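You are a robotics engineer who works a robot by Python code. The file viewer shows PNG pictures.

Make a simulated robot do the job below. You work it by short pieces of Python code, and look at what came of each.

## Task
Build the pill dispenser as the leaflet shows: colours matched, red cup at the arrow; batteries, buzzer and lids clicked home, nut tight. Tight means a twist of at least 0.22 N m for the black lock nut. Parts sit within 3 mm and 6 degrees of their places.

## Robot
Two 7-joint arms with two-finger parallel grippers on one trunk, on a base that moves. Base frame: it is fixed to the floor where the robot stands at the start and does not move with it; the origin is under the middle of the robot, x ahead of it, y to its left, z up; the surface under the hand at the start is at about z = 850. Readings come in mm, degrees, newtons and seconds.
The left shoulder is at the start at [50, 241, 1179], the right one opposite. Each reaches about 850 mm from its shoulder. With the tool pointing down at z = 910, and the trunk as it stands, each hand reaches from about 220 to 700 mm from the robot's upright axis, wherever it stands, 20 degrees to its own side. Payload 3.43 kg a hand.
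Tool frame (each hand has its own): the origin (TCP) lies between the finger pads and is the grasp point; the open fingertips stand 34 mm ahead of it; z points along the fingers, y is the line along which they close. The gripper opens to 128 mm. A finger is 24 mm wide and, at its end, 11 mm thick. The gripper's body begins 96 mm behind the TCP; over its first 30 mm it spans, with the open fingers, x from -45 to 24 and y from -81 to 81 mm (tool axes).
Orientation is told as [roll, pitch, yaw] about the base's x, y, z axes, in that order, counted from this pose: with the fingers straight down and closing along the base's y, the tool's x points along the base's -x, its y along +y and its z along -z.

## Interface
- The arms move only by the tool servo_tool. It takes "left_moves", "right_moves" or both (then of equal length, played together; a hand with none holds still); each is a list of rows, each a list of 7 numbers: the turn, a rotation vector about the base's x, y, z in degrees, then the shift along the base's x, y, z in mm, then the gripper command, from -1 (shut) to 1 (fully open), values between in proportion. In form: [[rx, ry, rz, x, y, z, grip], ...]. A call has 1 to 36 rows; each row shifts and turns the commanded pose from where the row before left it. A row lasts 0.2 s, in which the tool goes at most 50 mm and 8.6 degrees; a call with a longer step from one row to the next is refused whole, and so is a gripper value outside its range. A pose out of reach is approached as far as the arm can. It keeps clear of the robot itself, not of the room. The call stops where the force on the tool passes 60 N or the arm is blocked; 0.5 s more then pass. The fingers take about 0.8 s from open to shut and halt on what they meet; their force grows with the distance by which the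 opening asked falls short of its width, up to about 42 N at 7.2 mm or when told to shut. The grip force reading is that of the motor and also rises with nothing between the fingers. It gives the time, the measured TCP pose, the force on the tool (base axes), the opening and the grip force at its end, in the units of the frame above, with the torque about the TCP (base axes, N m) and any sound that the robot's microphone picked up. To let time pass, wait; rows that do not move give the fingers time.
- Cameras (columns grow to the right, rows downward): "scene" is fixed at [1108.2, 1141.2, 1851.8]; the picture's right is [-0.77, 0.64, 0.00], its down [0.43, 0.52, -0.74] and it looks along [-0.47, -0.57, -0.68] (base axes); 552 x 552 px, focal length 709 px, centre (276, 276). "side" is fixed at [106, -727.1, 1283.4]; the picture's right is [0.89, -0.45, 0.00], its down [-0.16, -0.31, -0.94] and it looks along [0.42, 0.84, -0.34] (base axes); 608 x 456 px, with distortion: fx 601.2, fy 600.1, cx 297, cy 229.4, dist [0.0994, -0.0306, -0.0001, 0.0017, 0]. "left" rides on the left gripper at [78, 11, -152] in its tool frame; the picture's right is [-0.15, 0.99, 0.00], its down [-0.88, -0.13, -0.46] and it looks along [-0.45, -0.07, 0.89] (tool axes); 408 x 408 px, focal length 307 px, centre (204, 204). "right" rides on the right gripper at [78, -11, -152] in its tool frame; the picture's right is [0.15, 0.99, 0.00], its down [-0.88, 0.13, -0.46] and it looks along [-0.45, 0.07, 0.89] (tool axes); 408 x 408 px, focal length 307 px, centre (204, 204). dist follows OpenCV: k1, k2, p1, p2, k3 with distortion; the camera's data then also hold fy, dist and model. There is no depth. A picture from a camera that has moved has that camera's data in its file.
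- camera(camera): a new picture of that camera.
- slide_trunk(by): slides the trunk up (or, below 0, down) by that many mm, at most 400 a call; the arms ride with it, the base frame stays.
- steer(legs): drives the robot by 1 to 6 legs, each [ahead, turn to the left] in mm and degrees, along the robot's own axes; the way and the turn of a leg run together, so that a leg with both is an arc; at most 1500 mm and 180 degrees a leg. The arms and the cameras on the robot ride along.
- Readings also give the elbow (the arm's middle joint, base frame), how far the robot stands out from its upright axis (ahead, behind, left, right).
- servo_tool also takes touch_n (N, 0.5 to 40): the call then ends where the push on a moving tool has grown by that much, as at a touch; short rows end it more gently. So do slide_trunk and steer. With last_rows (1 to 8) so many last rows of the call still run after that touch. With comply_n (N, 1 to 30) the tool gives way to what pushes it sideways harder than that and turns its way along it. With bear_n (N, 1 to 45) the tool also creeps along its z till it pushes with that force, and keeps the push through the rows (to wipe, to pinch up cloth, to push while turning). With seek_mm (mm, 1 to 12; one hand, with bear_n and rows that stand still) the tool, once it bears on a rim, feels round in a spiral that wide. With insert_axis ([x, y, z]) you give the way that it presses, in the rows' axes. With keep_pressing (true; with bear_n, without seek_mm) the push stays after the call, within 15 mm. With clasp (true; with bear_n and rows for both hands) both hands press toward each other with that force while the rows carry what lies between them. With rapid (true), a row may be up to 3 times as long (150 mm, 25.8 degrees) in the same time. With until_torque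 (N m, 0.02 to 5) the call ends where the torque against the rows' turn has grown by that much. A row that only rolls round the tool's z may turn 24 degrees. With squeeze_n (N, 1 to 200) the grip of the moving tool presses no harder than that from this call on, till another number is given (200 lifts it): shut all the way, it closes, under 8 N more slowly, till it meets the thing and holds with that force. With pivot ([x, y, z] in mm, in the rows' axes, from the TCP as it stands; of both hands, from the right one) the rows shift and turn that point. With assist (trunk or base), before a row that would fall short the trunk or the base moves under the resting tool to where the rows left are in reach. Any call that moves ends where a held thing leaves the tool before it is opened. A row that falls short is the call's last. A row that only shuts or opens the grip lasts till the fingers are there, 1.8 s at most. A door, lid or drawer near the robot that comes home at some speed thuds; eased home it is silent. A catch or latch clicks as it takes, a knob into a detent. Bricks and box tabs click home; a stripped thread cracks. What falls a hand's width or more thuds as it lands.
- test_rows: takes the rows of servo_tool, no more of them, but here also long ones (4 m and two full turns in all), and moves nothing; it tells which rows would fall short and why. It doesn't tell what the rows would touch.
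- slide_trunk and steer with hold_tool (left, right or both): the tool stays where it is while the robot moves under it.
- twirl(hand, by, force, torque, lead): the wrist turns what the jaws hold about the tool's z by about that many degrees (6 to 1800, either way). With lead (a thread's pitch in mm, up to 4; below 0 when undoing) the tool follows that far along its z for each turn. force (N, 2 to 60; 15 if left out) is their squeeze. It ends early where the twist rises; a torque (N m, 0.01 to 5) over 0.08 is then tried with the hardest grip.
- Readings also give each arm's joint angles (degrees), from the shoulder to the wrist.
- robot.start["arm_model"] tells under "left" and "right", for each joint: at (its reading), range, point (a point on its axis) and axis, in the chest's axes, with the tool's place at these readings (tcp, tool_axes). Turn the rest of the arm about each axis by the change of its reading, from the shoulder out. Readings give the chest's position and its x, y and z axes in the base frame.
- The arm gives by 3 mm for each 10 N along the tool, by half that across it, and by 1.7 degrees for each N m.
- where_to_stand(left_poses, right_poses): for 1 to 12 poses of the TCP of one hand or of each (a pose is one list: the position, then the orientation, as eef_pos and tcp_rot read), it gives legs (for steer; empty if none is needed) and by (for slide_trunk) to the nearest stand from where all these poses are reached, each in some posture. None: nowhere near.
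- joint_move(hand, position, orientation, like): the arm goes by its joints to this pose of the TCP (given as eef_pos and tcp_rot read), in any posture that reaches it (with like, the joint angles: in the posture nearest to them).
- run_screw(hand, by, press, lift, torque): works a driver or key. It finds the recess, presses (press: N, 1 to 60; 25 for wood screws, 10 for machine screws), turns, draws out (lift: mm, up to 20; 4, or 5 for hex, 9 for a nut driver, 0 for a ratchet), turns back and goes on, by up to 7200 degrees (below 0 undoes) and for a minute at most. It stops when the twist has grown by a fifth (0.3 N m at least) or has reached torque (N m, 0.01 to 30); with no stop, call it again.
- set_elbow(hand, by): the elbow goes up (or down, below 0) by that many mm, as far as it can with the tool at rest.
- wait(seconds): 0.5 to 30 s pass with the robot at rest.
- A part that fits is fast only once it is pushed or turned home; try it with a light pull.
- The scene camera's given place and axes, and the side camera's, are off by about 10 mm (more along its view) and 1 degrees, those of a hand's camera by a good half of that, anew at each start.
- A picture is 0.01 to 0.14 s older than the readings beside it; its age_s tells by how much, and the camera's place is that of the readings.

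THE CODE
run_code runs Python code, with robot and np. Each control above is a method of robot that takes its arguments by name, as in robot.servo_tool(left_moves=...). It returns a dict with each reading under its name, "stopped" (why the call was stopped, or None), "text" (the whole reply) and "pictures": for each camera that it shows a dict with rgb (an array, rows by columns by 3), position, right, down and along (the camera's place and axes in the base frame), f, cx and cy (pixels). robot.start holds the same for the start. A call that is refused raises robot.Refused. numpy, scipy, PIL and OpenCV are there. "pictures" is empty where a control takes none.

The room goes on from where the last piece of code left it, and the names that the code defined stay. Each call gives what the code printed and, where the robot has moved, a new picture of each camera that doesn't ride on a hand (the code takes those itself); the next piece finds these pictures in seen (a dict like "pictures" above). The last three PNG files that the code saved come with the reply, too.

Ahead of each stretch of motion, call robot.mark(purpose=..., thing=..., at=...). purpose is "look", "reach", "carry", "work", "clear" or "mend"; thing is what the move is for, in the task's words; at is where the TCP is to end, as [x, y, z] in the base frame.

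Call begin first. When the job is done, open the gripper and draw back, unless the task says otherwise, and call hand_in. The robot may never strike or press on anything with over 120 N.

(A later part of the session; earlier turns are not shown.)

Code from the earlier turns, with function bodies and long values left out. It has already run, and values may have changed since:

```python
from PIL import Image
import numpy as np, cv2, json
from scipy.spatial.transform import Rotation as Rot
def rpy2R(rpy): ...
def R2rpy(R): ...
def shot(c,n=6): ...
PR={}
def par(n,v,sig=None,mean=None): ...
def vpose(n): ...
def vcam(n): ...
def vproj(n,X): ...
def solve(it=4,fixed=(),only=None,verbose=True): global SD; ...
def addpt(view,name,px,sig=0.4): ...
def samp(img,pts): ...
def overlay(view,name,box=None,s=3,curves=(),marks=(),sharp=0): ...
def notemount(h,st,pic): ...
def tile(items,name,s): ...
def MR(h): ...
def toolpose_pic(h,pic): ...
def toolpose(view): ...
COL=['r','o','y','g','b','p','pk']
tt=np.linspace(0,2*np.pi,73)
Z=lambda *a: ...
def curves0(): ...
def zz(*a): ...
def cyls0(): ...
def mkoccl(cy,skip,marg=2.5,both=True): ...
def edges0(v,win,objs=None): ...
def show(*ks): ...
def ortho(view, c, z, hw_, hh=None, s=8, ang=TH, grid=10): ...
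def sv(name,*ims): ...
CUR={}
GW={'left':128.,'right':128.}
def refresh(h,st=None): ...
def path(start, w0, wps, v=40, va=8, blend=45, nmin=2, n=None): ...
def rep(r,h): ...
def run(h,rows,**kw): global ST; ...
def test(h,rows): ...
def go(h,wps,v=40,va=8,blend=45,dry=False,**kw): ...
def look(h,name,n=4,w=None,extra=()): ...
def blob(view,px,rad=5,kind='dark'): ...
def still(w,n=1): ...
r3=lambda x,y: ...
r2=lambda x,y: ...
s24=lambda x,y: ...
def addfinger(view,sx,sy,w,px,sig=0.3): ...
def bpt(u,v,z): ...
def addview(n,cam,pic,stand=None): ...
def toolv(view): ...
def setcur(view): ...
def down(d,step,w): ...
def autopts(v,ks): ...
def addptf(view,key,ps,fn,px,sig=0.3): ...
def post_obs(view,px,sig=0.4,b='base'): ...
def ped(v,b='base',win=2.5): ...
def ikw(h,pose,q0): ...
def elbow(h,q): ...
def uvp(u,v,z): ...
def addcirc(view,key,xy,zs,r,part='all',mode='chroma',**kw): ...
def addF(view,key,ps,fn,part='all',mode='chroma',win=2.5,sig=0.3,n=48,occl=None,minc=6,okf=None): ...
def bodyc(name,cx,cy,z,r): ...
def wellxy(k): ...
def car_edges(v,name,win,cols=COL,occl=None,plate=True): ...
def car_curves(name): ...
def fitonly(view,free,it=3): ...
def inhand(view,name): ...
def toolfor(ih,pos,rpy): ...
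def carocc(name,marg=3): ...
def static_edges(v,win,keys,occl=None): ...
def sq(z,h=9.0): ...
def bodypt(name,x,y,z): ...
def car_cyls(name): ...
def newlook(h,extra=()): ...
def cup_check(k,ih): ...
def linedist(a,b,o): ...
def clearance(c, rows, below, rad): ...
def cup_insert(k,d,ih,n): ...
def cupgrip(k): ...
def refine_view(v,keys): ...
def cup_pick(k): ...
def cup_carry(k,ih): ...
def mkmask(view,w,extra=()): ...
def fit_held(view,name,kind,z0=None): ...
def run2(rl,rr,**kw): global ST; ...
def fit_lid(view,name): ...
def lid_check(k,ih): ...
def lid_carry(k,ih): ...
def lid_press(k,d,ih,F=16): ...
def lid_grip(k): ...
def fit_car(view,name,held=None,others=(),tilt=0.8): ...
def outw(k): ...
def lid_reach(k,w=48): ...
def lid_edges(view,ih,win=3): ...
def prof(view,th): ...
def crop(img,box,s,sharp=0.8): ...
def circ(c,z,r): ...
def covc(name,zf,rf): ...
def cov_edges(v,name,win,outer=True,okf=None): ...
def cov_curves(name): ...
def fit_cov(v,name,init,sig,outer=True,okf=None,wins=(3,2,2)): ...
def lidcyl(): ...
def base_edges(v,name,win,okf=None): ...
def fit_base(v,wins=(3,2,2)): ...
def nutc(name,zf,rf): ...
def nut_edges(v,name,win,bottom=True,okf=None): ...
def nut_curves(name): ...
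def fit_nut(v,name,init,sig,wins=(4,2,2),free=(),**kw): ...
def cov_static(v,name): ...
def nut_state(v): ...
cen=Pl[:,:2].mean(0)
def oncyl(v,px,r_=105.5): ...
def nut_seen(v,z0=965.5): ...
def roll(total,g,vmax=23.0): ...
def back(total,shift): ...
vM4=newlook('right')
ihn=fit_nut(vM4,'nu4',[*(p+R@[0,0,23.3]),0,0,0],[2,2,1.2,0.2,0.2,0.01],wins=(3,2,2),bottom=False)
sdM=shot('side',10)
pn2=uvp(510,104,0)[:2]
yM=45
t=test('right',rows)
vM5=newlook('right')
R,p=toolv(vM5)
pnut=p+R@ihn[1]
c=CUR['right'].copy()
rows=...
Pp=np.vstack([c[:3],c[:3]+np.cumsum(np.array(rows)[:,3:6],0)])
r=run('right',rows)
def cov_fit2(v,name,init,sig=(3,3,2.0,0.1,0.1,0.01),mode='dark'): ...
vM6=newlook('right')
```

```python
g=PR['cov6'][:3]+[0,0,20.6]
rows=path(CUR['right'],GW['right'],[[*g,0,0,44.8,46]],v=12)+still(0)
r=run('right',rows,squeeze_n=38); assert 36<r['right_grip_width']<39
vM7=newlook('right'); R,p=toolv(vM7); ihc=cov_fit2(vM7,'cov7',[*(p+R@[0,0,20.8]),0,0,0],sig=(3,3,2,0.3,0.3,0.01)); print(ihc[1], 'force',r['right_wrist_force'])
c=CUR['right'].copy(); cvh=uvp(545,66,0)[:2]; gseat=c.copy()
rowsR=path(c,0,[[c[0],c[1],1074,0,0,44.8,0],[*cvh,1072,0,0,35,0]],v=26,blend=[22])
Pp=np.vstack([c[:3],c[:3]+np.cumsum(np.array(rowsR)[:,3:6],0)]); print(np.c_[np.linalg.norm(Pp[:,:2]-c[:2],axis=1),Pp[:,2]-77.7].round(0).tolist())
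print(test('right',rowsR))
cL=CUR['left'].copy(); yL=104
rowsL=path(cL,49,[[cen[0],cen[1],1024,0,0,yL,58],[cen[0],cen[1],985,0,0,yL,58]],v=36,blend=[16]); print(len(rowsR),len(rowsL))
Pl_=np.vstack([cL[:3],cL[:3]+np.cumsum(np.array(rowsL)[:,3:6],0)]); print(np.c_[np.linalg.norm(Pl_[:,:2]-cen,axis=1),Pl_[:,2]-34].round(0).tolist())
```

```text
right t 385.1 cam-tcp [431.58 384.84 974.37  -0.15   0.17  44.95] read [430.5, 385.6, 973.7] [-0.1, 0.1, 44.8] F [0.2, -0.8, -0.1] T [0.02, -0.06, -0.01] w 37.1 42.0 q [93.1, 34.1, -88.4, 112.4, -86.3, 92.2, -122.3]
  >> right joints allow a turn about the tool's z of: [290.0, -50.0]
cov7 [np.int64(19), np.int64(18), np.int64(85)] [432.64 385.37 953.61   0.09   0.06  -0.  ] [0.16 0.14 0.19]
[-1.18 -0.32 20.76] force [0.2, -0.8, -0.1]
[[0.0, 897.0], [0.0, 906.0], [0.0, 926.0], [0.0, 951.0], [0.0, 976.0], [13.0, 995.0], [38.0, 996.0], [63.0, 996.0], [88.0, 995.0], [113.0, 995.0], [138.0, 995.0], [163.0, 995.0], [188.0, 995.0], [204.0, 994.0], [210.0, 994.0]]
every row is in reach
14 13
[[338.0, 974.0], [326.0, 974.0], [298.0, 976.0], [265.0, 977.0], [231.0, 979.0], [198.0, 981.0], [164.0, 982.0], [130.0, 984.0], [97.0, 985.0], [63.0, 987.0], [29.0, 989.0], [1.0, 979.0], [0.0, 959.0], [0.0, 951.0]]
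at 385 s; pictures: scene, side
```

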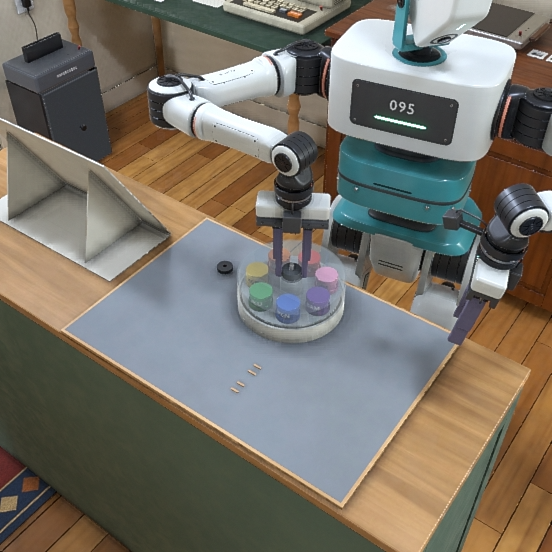

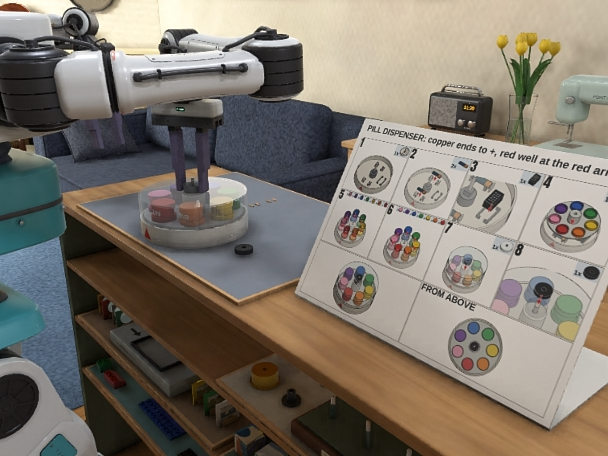

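```python
yL=160
rowsL=path(cL,49,[[cen[0],cen[1],1024,0,0,yL,58],[cen[0],cen[1],982,0,0,yL,58]],v=36,blend=[16])
rowsL=[[0,0,0,0,0,0,49/64-1]]*7+rowsL
rowsR=[[0,0,0,0,0,z,-1] for z in (3,7)]+path(c+[0,0,10,0,0,0],0,[[c[0],c[1],1074,0,0,44.8,0],[*cvh,1072,0,0,35,0]],v=26,blend=[22])
robot.mark(purpose='mend',thing='carousel',at=[float(cen[0]),float(cen[1]),958.0])
r=run2(rowsL,rowsR)
vM8=newlook('left')
def lids_yaw(v,yaw0,name=None,occ=None):
    name=name or 'ly_'+v; par(name,[*cen,931.4,0,0,yaw0],[3,3,2,0.2,0.2,5])
    for win in (5,3,2,2):
        o=[addF(v,name+k,[name],bodyc(name,*wellxy(k),0,22.4),'far',win=win,n=72,occl=occ) for k in COL]
        solve(3,fixed={n for n in PR if n!=name},only=lambda k:k[0]==v and isinstance(k[1],str) and k[1].startswith(name),verbose=False)
    print(name,[int(x) for x in o],PR[name],SD[name]); return name
nm=lids_yaw(vM8,197.6)
overlay(vM8,'a.png',None,3,[bodyc(nm,*wellxy(k),0,22.4)(tt) for k in COL]+[bodyc(nm,0,0,4.5,22.2)(tt)])
print(CUR['left'])
```

```text
every row is in reach
left t 389.5 cam-tcp [431.26 384.97 982.71   0.12  -0.02 160.05] read [430.7, 385.8, 983.0] [0.2, -0.1, 160.1] F [0.4, 0.1, -0.2] T [0.0, 0.04, 0.0] w 57.0 0.1 q [96.1, -6.1, -90.2, 79.4, -83.7, 90.2, 41.3]
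  >> left joints allow a turn about the tool's z of: [210.0, -130.0] | right joints allow a turn about the tool's z of: [310.0, -30.0]
right t 389.5 cam-tcp [ 512.6   191.71 1071.89    0.18   -0.16   34.9 ] read [511.8, 192.8, 1071.4] [0.3, -0.1, 34.9] F [0.4, 0.1, -2.0] T [0.0, 0.0, -0.01] w 37.1 41.5 q [101.9, 66.8, -80.3, 112.3, -77.3, 106.9, -142.9]
  >> left joints allow a turn about the tool's z of: [210.0, -130.0] | right joints allow a turn about the tool's z of: [310.0, -30.0]
ly_Lx78 [17, 26, 48, 56, 41, 8, 25] [431.48 385.77 930.36   0.23  -0.21 197.84] [0.06 0.07 0.14 0.13 0.13 0.06]
[431.26 384.97 982.71   0.12  -0.02 160.05]
at 390 s; pictures: scene, side, a.png
```

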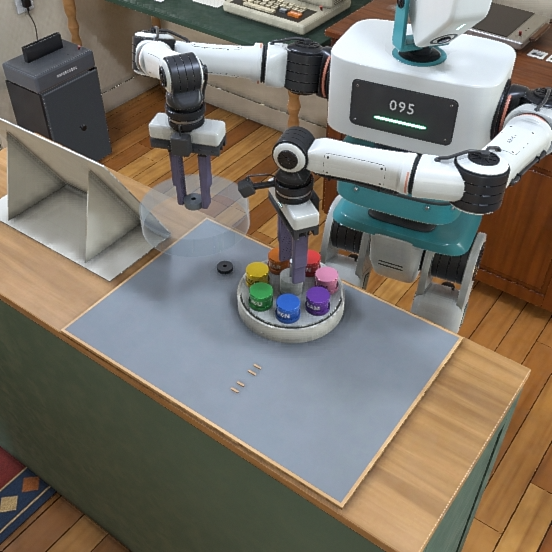

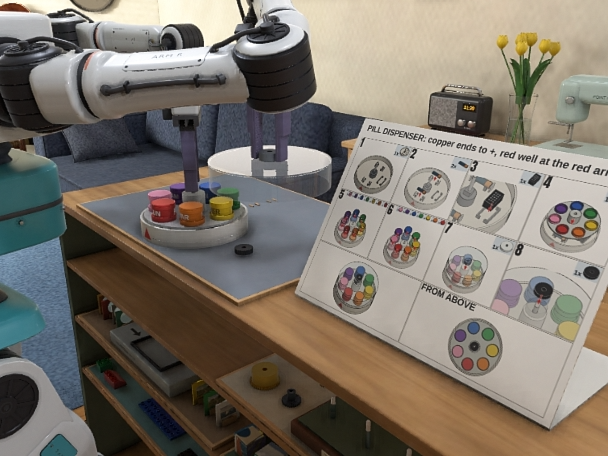

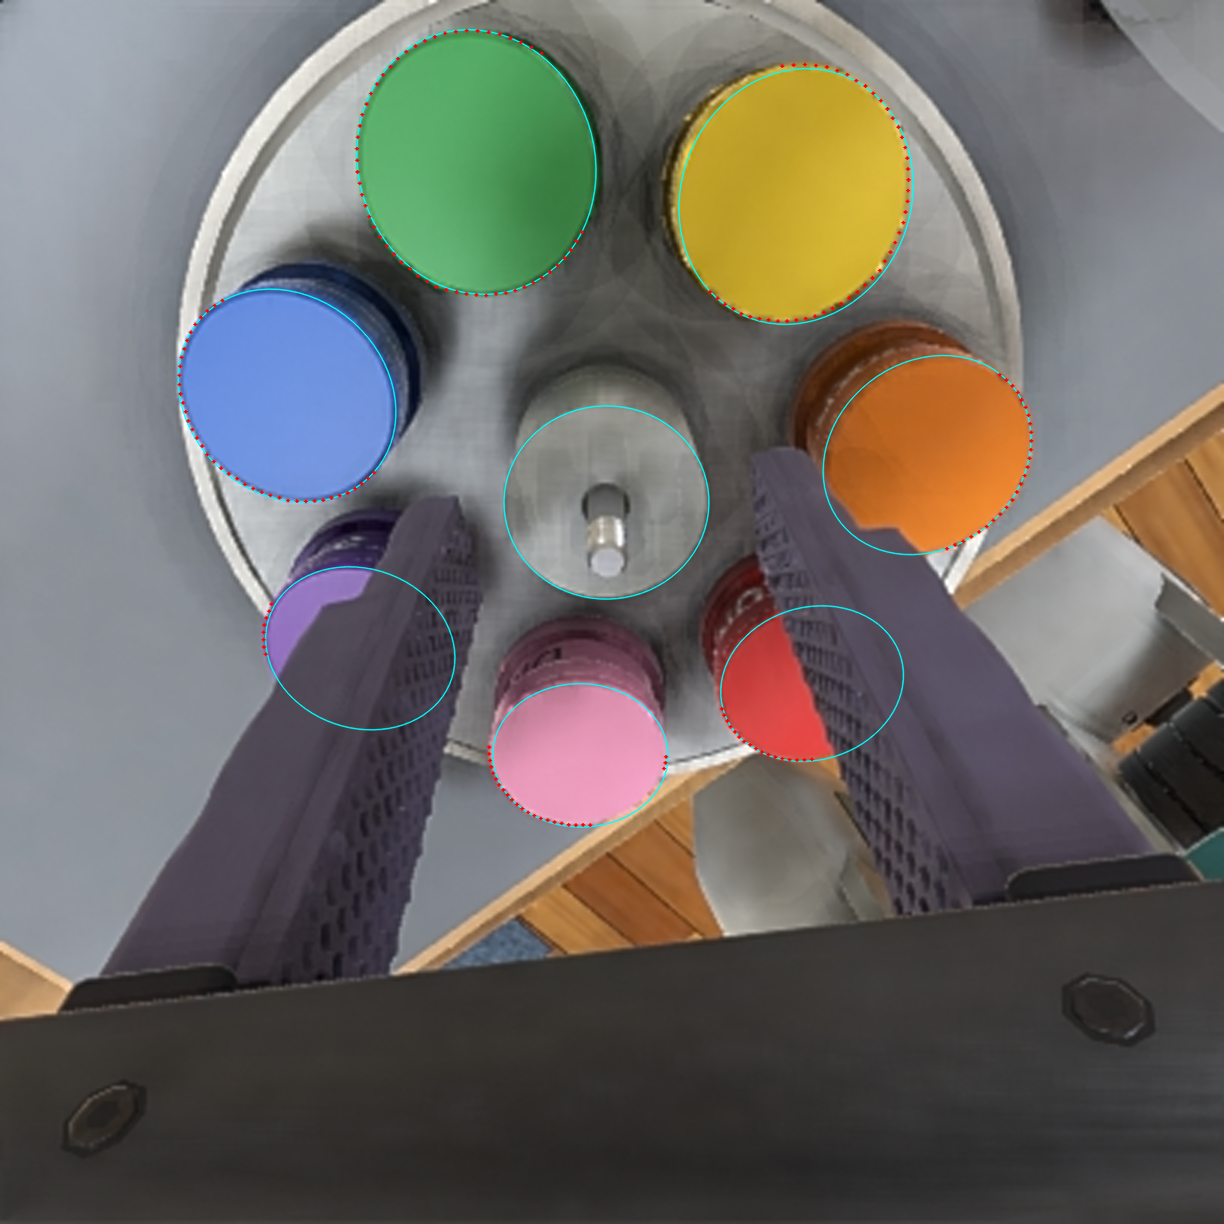

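```python
g=np.r_[PR[nm][:2],954.5]
rows=path(CUR['left'],GW['left'],[[*g,0,0,160,53]],v=13)+still(0)+[[0,0,a,0,0,0,-1] for a in (-0.8,-1.3,-1.2,-0.7)]+[[0,0,0,0,0,0,-1]]
r=run('left',rows,squeeze_n=14)
vM9=newlook('left'); nm=lids_yaw(vM9,193.7)
overlay(vM9,'a.png',None,3,[bodyc(nm,*wellxy(k),0,22.4)(tt) for k in COL]+[bodyc(nm,0,0,4.5,22.2)(tt)])
```

```text
left t 393.1 cam-tcp [430.95 385.84 952.27   0.03  -0.27 156.04] read [430.3, 385.4, 953.4] [0.1, -0.1, 156.0] F [-0.9, -0.8, 0.5] T [-0.02, 0.03, -0.02] w 43.3 12.5 q [93.4, -6.1, -92.6, 79.7, -85.9, 87.8, 37.4]
  >> left joints allow a turn about the tool's z of: [210.0, -130.0]
ly_Lx79 [10, 34, 45, 52, 41, 14, 19] [431.45 385.37 929.66   0.11  -0.2  193.81] [0.06 0.07 0.1  0.11 0.11 0.06]
at 393 s; pictures: scene, side, a.png
```

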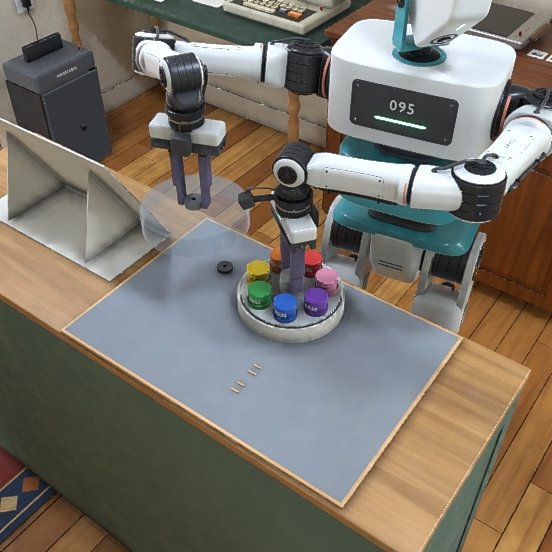

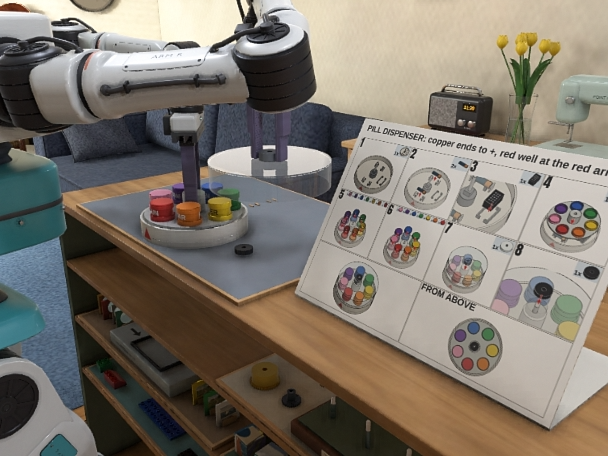

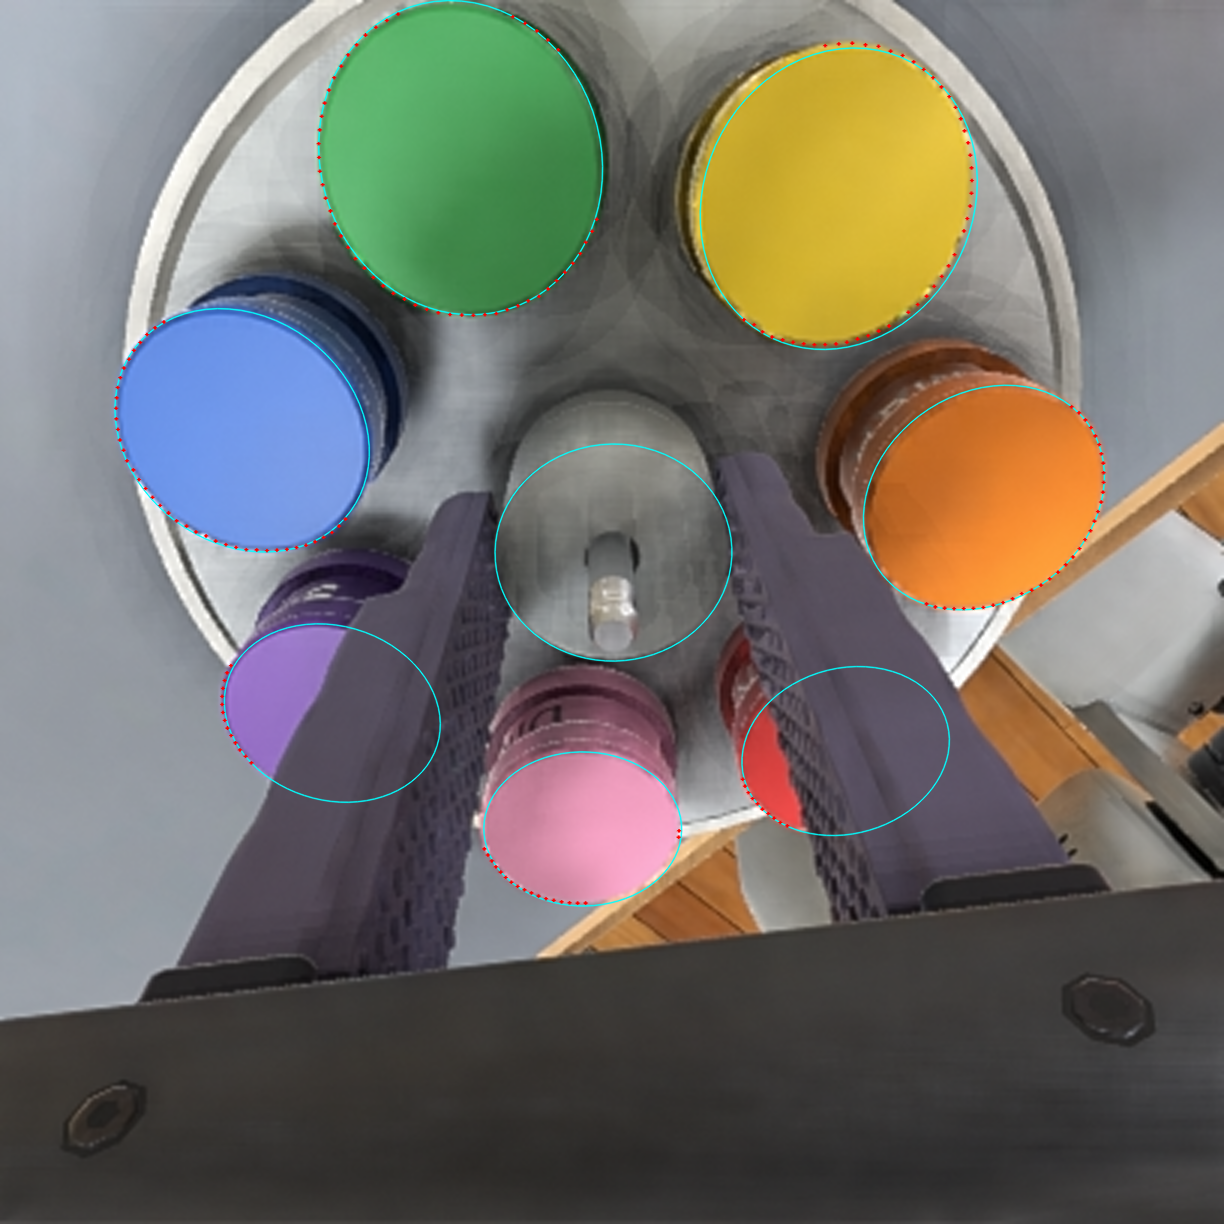

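```python
cL2=CUR['left'].copy(); c=CUR['right'].copy()
rowsL=still(54)+path(cL2,54,[[cL2[0],cL2[1],1026,0,0,cL2[5],54],[332,690,1030,0,0,125,60]],v=36,blend=[14])
Pl_=np.vstack([cL2[:3],cL2[:3]+np.cumsum(np.array(rowsL)[:,3:6],0)]); print(np.c_[np.linalg.norm(Pl_[:,:2]-cen,axis=1),Pl_[:,2]-34].round(0).tolist())
o_=[0,0,45]; Rc=rpy2R(o_)@ihc[0]; Q=Rot.from_rotvec(np.cross(Rc[:,2],[0,0,1])).as_matrix(); Rt=Q@rpy2R(o_); o=list(R2rpy(Rt))
T=np.r_[np.r_[cen+[0.2,0],966+5.5+16.2]-Rt@ihc[1],o]; print(T)
rowsR=[[0,0,0,0,0,0,-1]]*7+path(c,0,[[T[0],T[1],1072,*o,0],[*T,0]],v=30,blend=[28])
Pp=np.vstack([c[:3],c[:3]+np.cumsum(np.array(rowsR)[:,3:6],0)]); print(np.c_[np.linalg.norm(Pp[:,:2]-cen,axis=1),Pp[:,2]-77.7].round(0).tolist())
robot.mark(purpose='mend',thing='clear cover',at=[float(T[0]),float(T[1]),974.0])
r=run2(rowsL,rowsR)
vM10=newlook('right'); R,p=toolv(vM10); init=np.r_[p+R@ihc[1],Rot.from_matrix(R@ihc[0]).as_euler('xyz',degrees=True)]
ih_=fit_cov(vM10,'cov8',init,[0.7,0.7,0.7,0.3,0.3,0.01],wins=(2,2)); print(ih_[1],ihc[1])
nb_=fit_base(vM10); nl=lids_yaw(vM10,193.7)
dd=bodypt(nb_,0,0,70.6)-bodypt('cov8',0,0,-16.2); print('post - hole',dd,'rim gap',bodypt('cov8',0,0,-56.8)[2]-PR[nb_][2])
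overlay(vM10,'a.png',None,3,cov_curves('cov8')[:4]+[bodyc(nb_,0,0,0,r_)(tt) for r_ in PR['bs'][:2]])
```

```text
[[0.0, 918.0], [0.0, 918.0], [0.0, 931.0], [0.0, 960.0], [8.0, 991.0], [43.0, 993.0], [78.0, 993.0], [114.0, 993.0], [149.0, 994.0], [184.0, 994.0], [219.0, 995.0], [254.0, 995.0], [290.0, 996.0], [311.0, 996.0], [319.0, 996.0]]
[ 429.72  385.67 1008.46   -0.26    0.19   45.  ]
[[211.0, 994.0], [211.0, 994.0], [211.0, 994.0], [211.0, 994.0], [211.0, 994.0], [211.0, 994.0], [211.0, 994.0], [211.0, 994.0], [200.0, 994.0], [176.0, 994.0], [147.0, 994.0], [118.0, 994.0], [89.0, 994.0], [60.0, 994.0], [30.0, 994.0], [5.0, 984.0], [1.0, 955.0], [1.0, 938.0], [1.0, 931.0]]
every row is in reach
left t 397.5 cam-tcp [ 333.08  688.79 1029.86   -0.27    0.    124.81] read [331.3, 690.1, 1029.8] [-0.2, 0.1, 124.9] F [1.1, 0.2, -1.0] T [-0.02, 0.01, -0.02] w 59.4 0.0 q [97.9, 47.7, -84.0, 107.7, -81.4, 99.5, -18.3]
  >> left joints allow a turn about the tool's z of: [150.0, -190.0] | right joints allow a turn about the tool's z of: [300.0, -50.0]
right t 397.5 cam-tcp [ 428.51  385.89 1006.79   -0.3     0.36   44.93] read [429.8, 386.3, 1007.4] [-0.1, 0.1, 44.9] F [1.0, -0.2, -2.2] T [-0.01, 0.0, -0.01] w 37.1 42.0 q [96.7, 33.5, -86.0, 111.3, -81.9, 95.4, -122.3]
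  >> left joints allow a turn about the tool's z of: [150.0, -190.0] | right joints allow a turn about the tool's z of: [300.0, -50.0]
cov8 [0, np.int64(22), np.int64(26), np.int64(87), np.int64(86)] [429.46 386.35 985.65  -0.14   0.02  -0.02] [0.08 0.08 0.17 0.12 0.12 0.01]
[-1.13 -0.24 21.13] [-1.18 -0.32 20.76]
bs_Rx80 [np.int64(74), 0, np.int64(50)] [429.68 385.12 894.63  -0.01   0.    -0.  ] [0.13 0.14 0.3 ]
ly_Rx80 [45, 56, 41, 20, 28, 0, 40] [430.34 385.17 929.66   0.15  -0.3  193.55] [0.08 0.08 0.17 0.14 0.13 0.07]
post - hole [ 0.23 -1.18 -4.23] rim gap 34.2276988312891
at 398 s; pictures: scene, side, a.png
```

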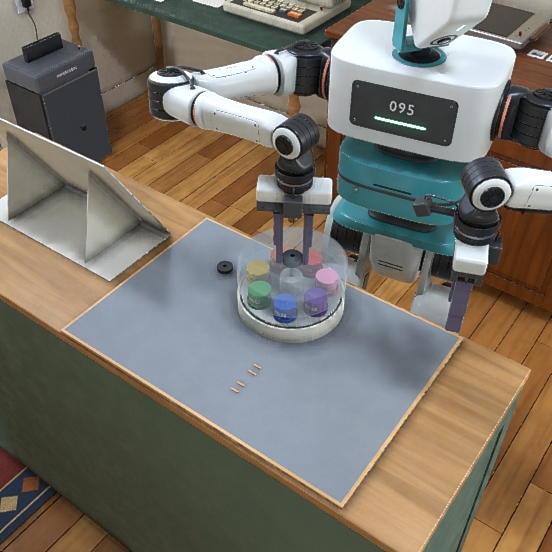

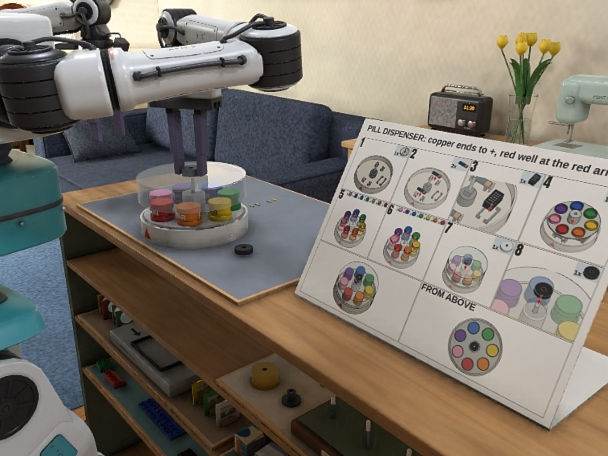

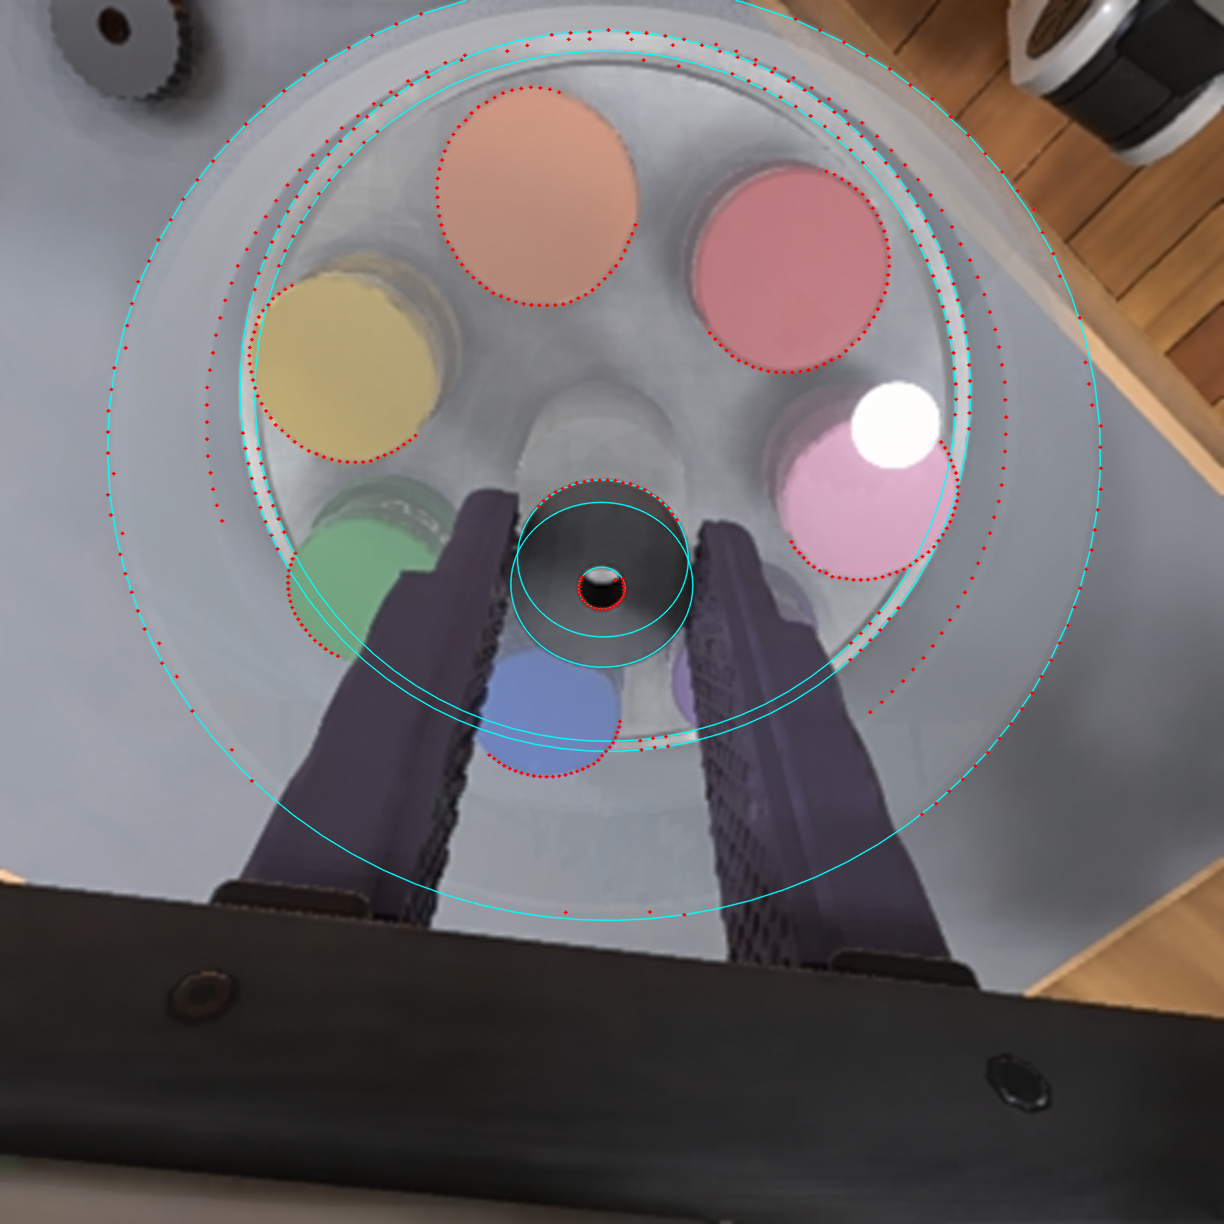

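```python
rows=[[0,0,0,0.1,-0.8,-0.6,-1],[0,0,0,0.0,-0.4,-1.2,-1]]+down(8,2,0)+down(20,4,0)+down(10,2,0)
r=run('right',rows,touch_n=5)
vM11=newlook('right'); nl=lids_yaw(vM11,193.7); R,p=toolv(vM11); print('boss top over lids',(p+R@ihc[1])-PR[nl][:3])
overlay(vM11,'a.png',None,3,sharp=0.4)
c=CUR['right'].copy(); gN=np.array([469.8,220.0])
rowsN=still(52)+path(c,52,[[c[0],c[1],1018,0,0,45,52],[*gN,1004,0,0,45,54],[*gN,914,0,0,45,54]],v=38,blend=[14,40])
Pp=np.vstack([c[:3],c[:3]+np.cumsum(np.array(rowsN)[:,3:6],0)]); print(np.c_[np.linalg.norm(Pp[:,:2]-cen,axis=1),Pp[:,2]-34].round(0).tolist(),test('right',rowsN))
```

```text
right t 401.2 cam-tcp [429.98 384.14 974.7   -0.46   0.33  44.93] read [428.8, 386.2, 974.4] [-0.2, 0.1, 44.9] F [0.5, -0.9, -2.1] T [0.0, -0.02, 0.0] w 37.1 41.8 q [93.3, 33.9, -88.2, 112.4, -86.1, 92.7, -122.1]
  >> right joints allow a turn about the tool's z of: [290.0, -50.0] | stopped in row 16 (right hand): the force on the tool changed by as much as was asked; the commanded pose now lies on the row's line, as far along as the tool got
ly_Rx81 [44, 56, 41, 20, 28, 0, 40] [432.25 384.04 930.77   0.09  -0.23 193.54] [0.07 0.08 0.14 0.13 0.11 0.07]
boss top over lids [-1.18  0.5  23.16]
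[[2.0, 941.0], [2.0, 941.0], [2.0, 954.0], [6.0, 981.0], [41.0, 981.0], [76.0, 978.0], [112.0, 975.0], [146.0, 970.0], [169.0, 945.0], [171.0, 910.0], [171.0, 888.0], [171.0, 880.0]] every row is in reach
at 401 s; pictures: scene, side, a.png
```

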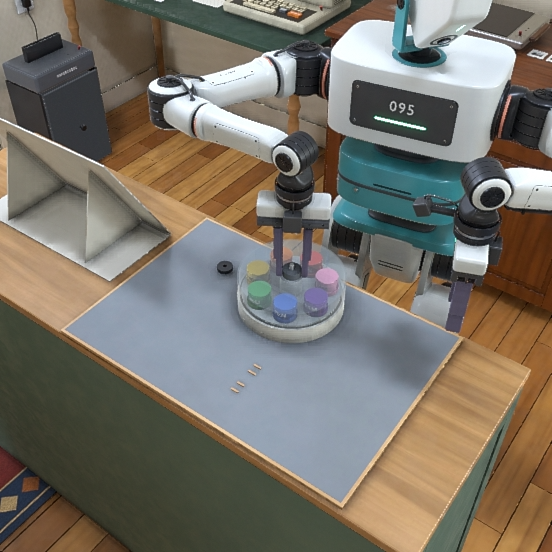

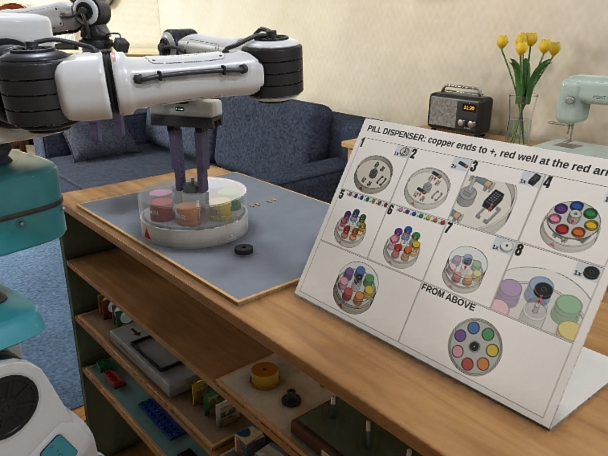

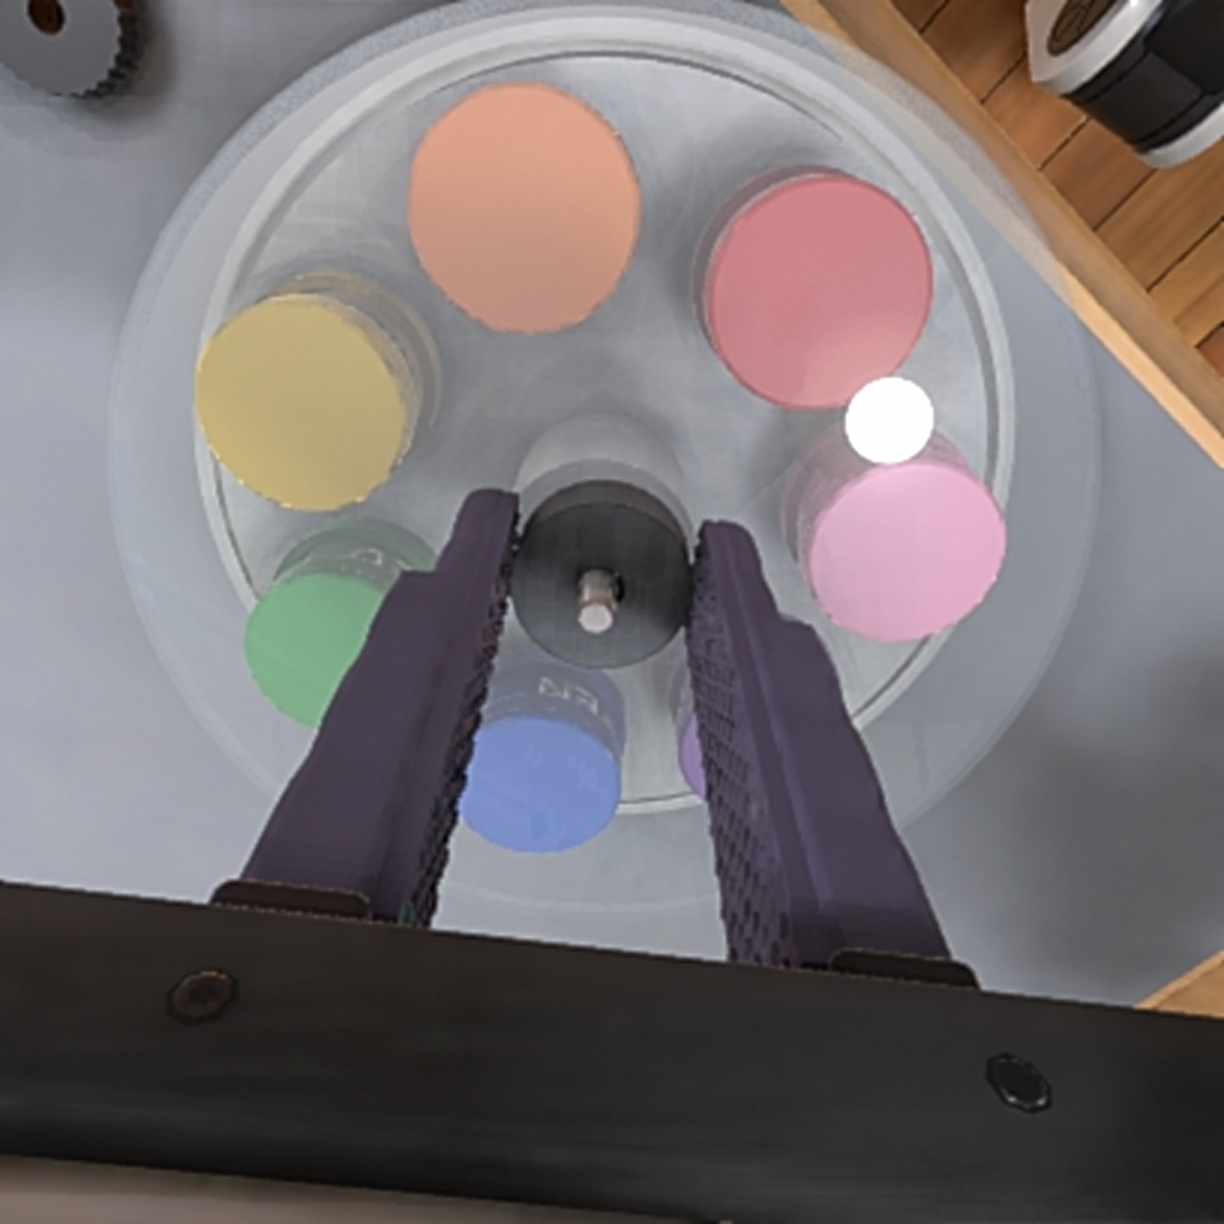

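```python
robot.mark(purpose='mend',thing='black lock nut',at=[float(gN[0]),float(gN[1]),893.8])
r=run('right',rowsN); assert r['stopped'] is None
vM12=newlook('right')
ih_=fit_nut(vM12,'nu5',[*gN,871.5,0,0,0],[4,4,0.8,0.01,0.01,0.01],wins=(6,4,2,2)); print(ih_[1])
overlay(vM12,'a.png',(150,120,260,220),8,nut_curves('nu5'))
```

```text
right t 404.2 cam-tcp [468.91 221.63 912.97   0.05   0.13  45.09] read [469.7, 221.9, 913.8] [0.2, 0.0, 44.9] F [0.5, 0.3, 0.4] T [-0.04, 0.0, 0.0] w 53.3 0.1 q [83.4, 66.8, -89.2, 124.5, -95.0, 87.0, -143.1]
  >> right joints allow a turn about the tool's z of: [310.0, -30.0]
nu5 [np.int64(32), np.int64(25), np.int64(28), np.int64(36)] [468.93 219.63 871.09   0.     0.    -0.  ] [0.17 0.21 0.64 0.01 0.01 0.01]
[ 1.3  -1.47 41.88]
at 404 s; pictures: scene, side, a.png
```

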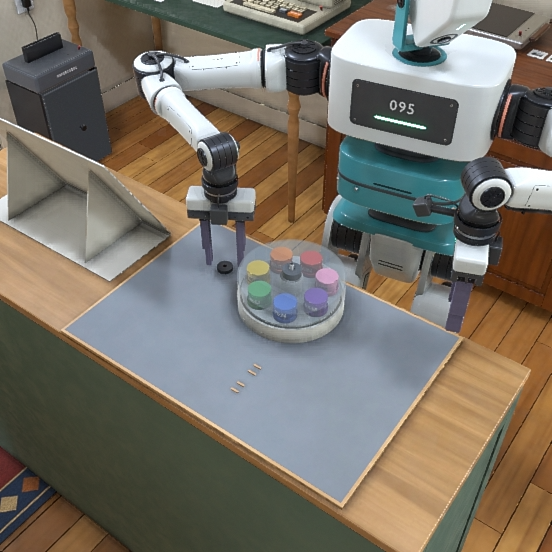

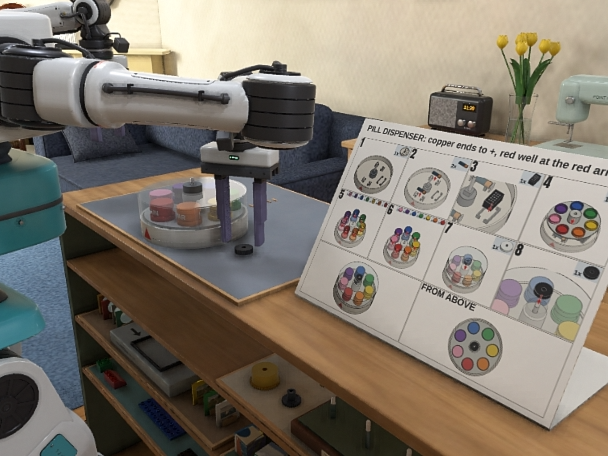

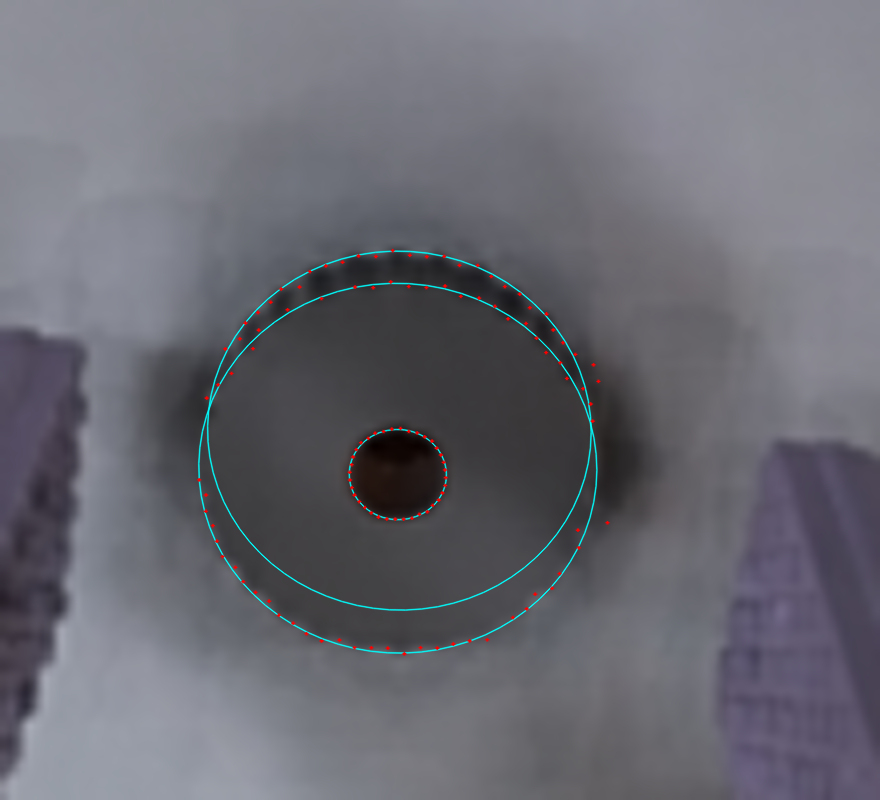

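```python
g=np.r_[PR['nu5'][:2],894.0]
r=run('right',path(CUR['right'],GW['right'],[[*g,0,0,45,44]],v=12)+still(0),squeeze_n=20); assert 31<r['right_grip_width']<34
vM13=newlook('right'); ihn=fit_nut(vM13,'nu6',PR['nu5'],[4,4,1.0,0.01,0.01,0.01]); print(ihn[1])
c=CUR['right'].copy(); tb=np.array([430.8,386.2]); yN=78
rows=path(c,0,[[c[0],c[1],1005,0,0,46,0],[*tb,1027,0,0,yN-2,0],[*tb,1008,0,0,yN,0]],v=36,blend=[36,14])
Pp=np.vstack([c[:3],c[:3]+np.cumsum(np.array(rows)[:,3:6],0)]); print(np.c_[np.linalg.norm(Pp[:,:2]-tb,axis=1),Pp[:,2]-36].round(0).tolist())
t=test('right',rows+[[0,0,0,0,0,-15,-1]]+roll(-320,-1)); assert 'every row' in t,t
robot.mark(purpose='mend',thing='black lock nut',at=[430.8,386.2,993.0])
r=run('right',rows)
v=vM14=newlook('right'); R,p=toolv(v); initn=np.r_[p+R@ihn[1],Rot.from_matrix(R@ihn[0]).as_euler('xyz',degrees=True)]
ihn3=fit_nut(v,'nu7',initn,[1,1,0.7,0.2,0.2,0.01],wins=(2,2),bottom=False); print(ihn3[1])
name='cov9'; par(name,[430.8,386.2,952.6,0,0,0],[3,3,1.5,0.1,0.1,0.01])
for win in (5,3,2,2):
    ps=[name,'cv']; o=[]
    if win<5: o.append(addF(v,name+'bt',ps,covc(name,lambda c:0,lambda c:c[0]),'near','dark',win=min(win,2),n=72,minc=8,okf=lambda px,X:px[:,1]<px[:,1].min()+12))
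    o.append(addF(v,name+'ot',ps,covc(name,lambda c:-c[1],lambda c:c[3]),'all','bright',win=win,n=144,minc=2,sig=0.4))
    solve(3,fixed={n for n in PR if n!=name},only=lambda k:k[0]==v and isinstance(k[1],str) and k[1].startswith(name),verbose=False)
print(o,PR[name],SD[name])
nl=lids_yaw(v,193.6)
nm='bs_'+v; par(nm,[*(PR[nl][:2]-[0.6,0]),895,0,0,0],[3,3,1.5,0.15,0.15,0.01])
for win in (3,2,2):
    o=addF(v,nm+'i',[nm,'bs'],lambda th:bodyc(nm,0,0,0,PR['bs'][1])(th),'all','dark',win=min(win,2),n=144,minc=6,occl=mkoccl(lidcyl(),[],1.5,False))
    solve(3,fixed={n for n in PR if n!=nm},only=lambda k:k[0]==v and isinstance(k[1],str) and k[1].startswith(nm),verbose=False)
print(o,PR[nm],SD[nm]); print('nut bottom',bodypt('nu7',0,0,-13))
overlay(v,'a.png',None,3,cov_curves(name)[:4]+nut_curves('nu7')+[bodyc(nm,0,0,0,PR['bs'][1])(tt)])
```

```text
right t 406.3 cam-tcp [469.83 220.47 896.38   0.14   0.06  45.03] read [470.3, 220.7, 895.1] [0.2, 0.0, 44.9] F [0.7, -0.2, -0.1] T [-0.02, 0.0, 0.03] w 32.4 20.0 q [80.9, 66.8, -90.4, 124.0, -97.7, 84.6, -143.3]
  >> right joints allow a turn about the tool's z of: [310.0, -30.0]
nu6 [np.int64(22), np.int64(17), np.int64(20), np.int64(36)] [470.26 220.79 872.     0.    -0.     0.  ] [0.21 0.27 0.72 0.01 0.01 0.01]
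[-0.55 -0.14 24.37]
[[170.0, 860.0], [170.0, 873.0], [170.0, 902.0], [170.0, 937.0], [154.0, 967.0], [120.0, 975.0], [85.0, 980.0], [51.0, 984.0], [16.0, 989.0], [0.0, 980.0], [0.0, 972.0]]
right t 408.6 cam-tcp [ 429.35  384.42 1007.04    0.22   -0.12   77.7 ] read [429.9, 385.7, 1005.5] [0.4, -0.3, 77.8] F [1.1, 0.3, 0.2] T [0.01, 0.0, -0.02] w 32.4 20.3 q [94.8, 34.0, -83.7, 111.6, -82.7, 96.5, -155.2]
  >> right joints allow a turn about the tool's z of: [330.0, -10.0]
nu7 [np.int64(22), np.int64(13), np.int64(31)] [429.51 384.99 982.83   0.18  -0.08  32.67] [0.08 0.3  0.6  0.2  0.2  0.01]
[-0.54 -0.13 24.22]
[np.int64(23), np.int64(88)] [430.14 385.34 953.37  -0.02   0.01   0.  ] [0.15 0.11 0.32 0.1  0.1  0.01]
ly_Rx84 [41, 52, 46, 40, 9, 28, 18] [430.76 385.13 930.88   0.18   0.06 193.51] [0.09 0.09 0.19 0.13 0.15 0.07]
72 [430.74 384.26 895.8    0.03  -0.01   0.  ] [0.17 0.15 0.48 0.15 0.15 0.01]
nut bottom [429.5  385.03 969.83]
at 409 s; pictures: scene, side, a.png
```

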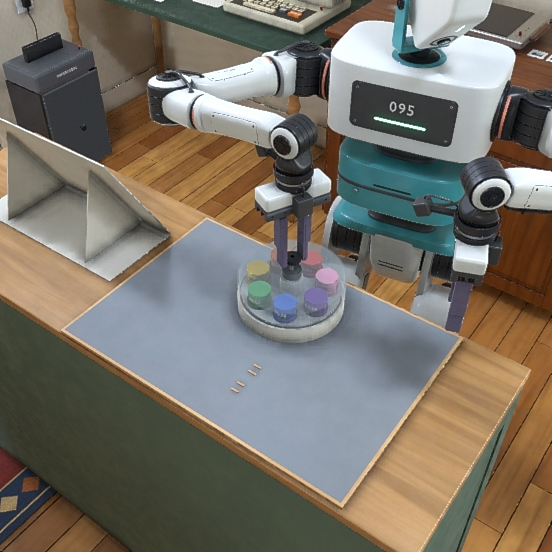

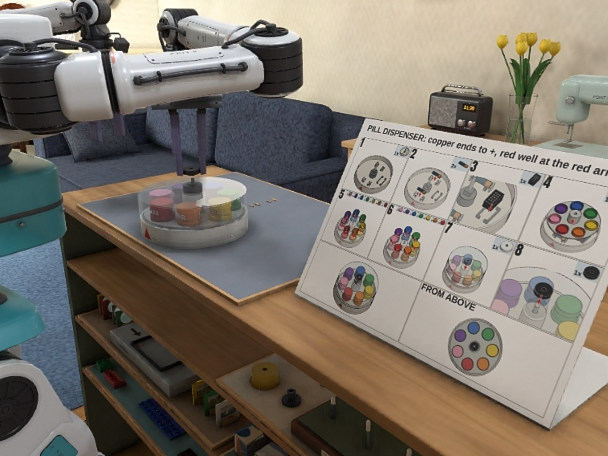

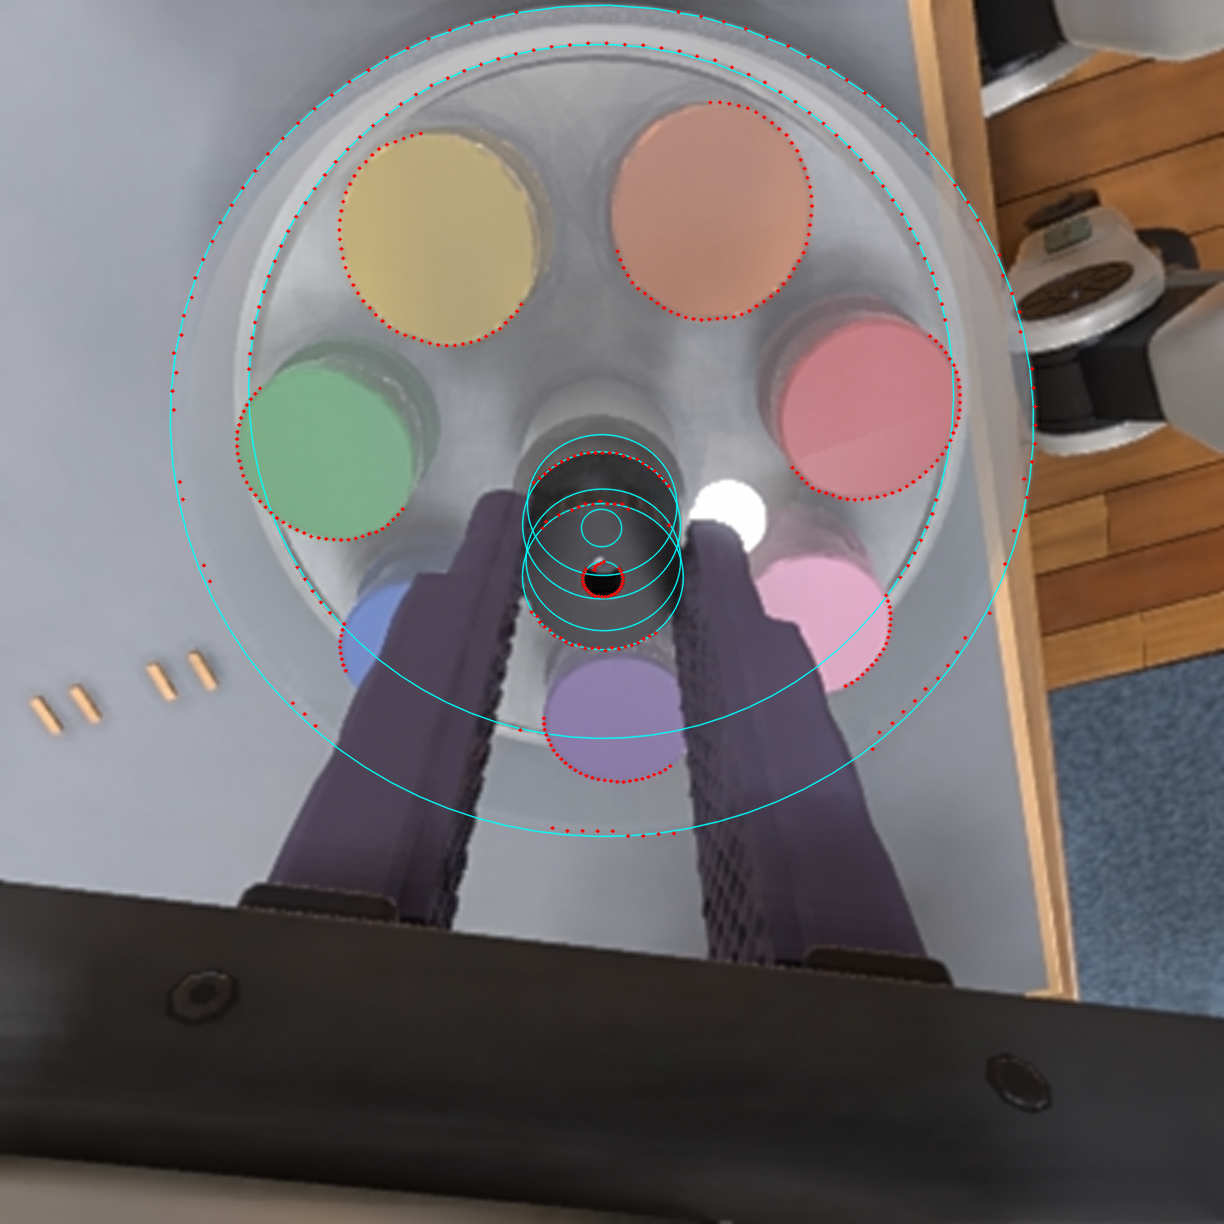

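```python
rows=[[0,0,0,0.6,-0.35,-0.6,-1],[0,0,0,0.3,-0.2,-1.2,-1]]+down(16.5,1.5,0)
r=run('right',rows,touch_n=4)
vM15=newlook('right'); print('stud',blob(vM15,(201,190),7,'bright')); overlay(vM15,'a.png',(150,125,260,235),8,sharp=0.5)
sdM=shot('side',10); Image.fromarray(crop(np.clip((sdM['rgb']/255)**0.6*255,0,255),(166,160,220,204),16,0.6)).save('b.png')
```

```text
right t 411.4 cam-tcp [431.55 385.94 993.27   0.2   -0.22  77.55] read [432.7, 384.5, 993.1] [0.3, -0.3, 77.6] F [-0.6, -0.1, 0.6] T [0.02, 0.03, 0.01] w 31.8 19.9 q [93.4, 34.2, -84.6, 111.8, -84.5, 95.4, -155.3]
  >> right joints allow a turn about the tool's z of: [330.0, -10.0] | stopped in row 11 (right hand): the force on the tool changed by as much as was asked; the commanded pose now lies on the row's line, as far along as the tool got
stud [201.03 190.74]
at 411 s; pictures: scene, side, a.png, b.png
```

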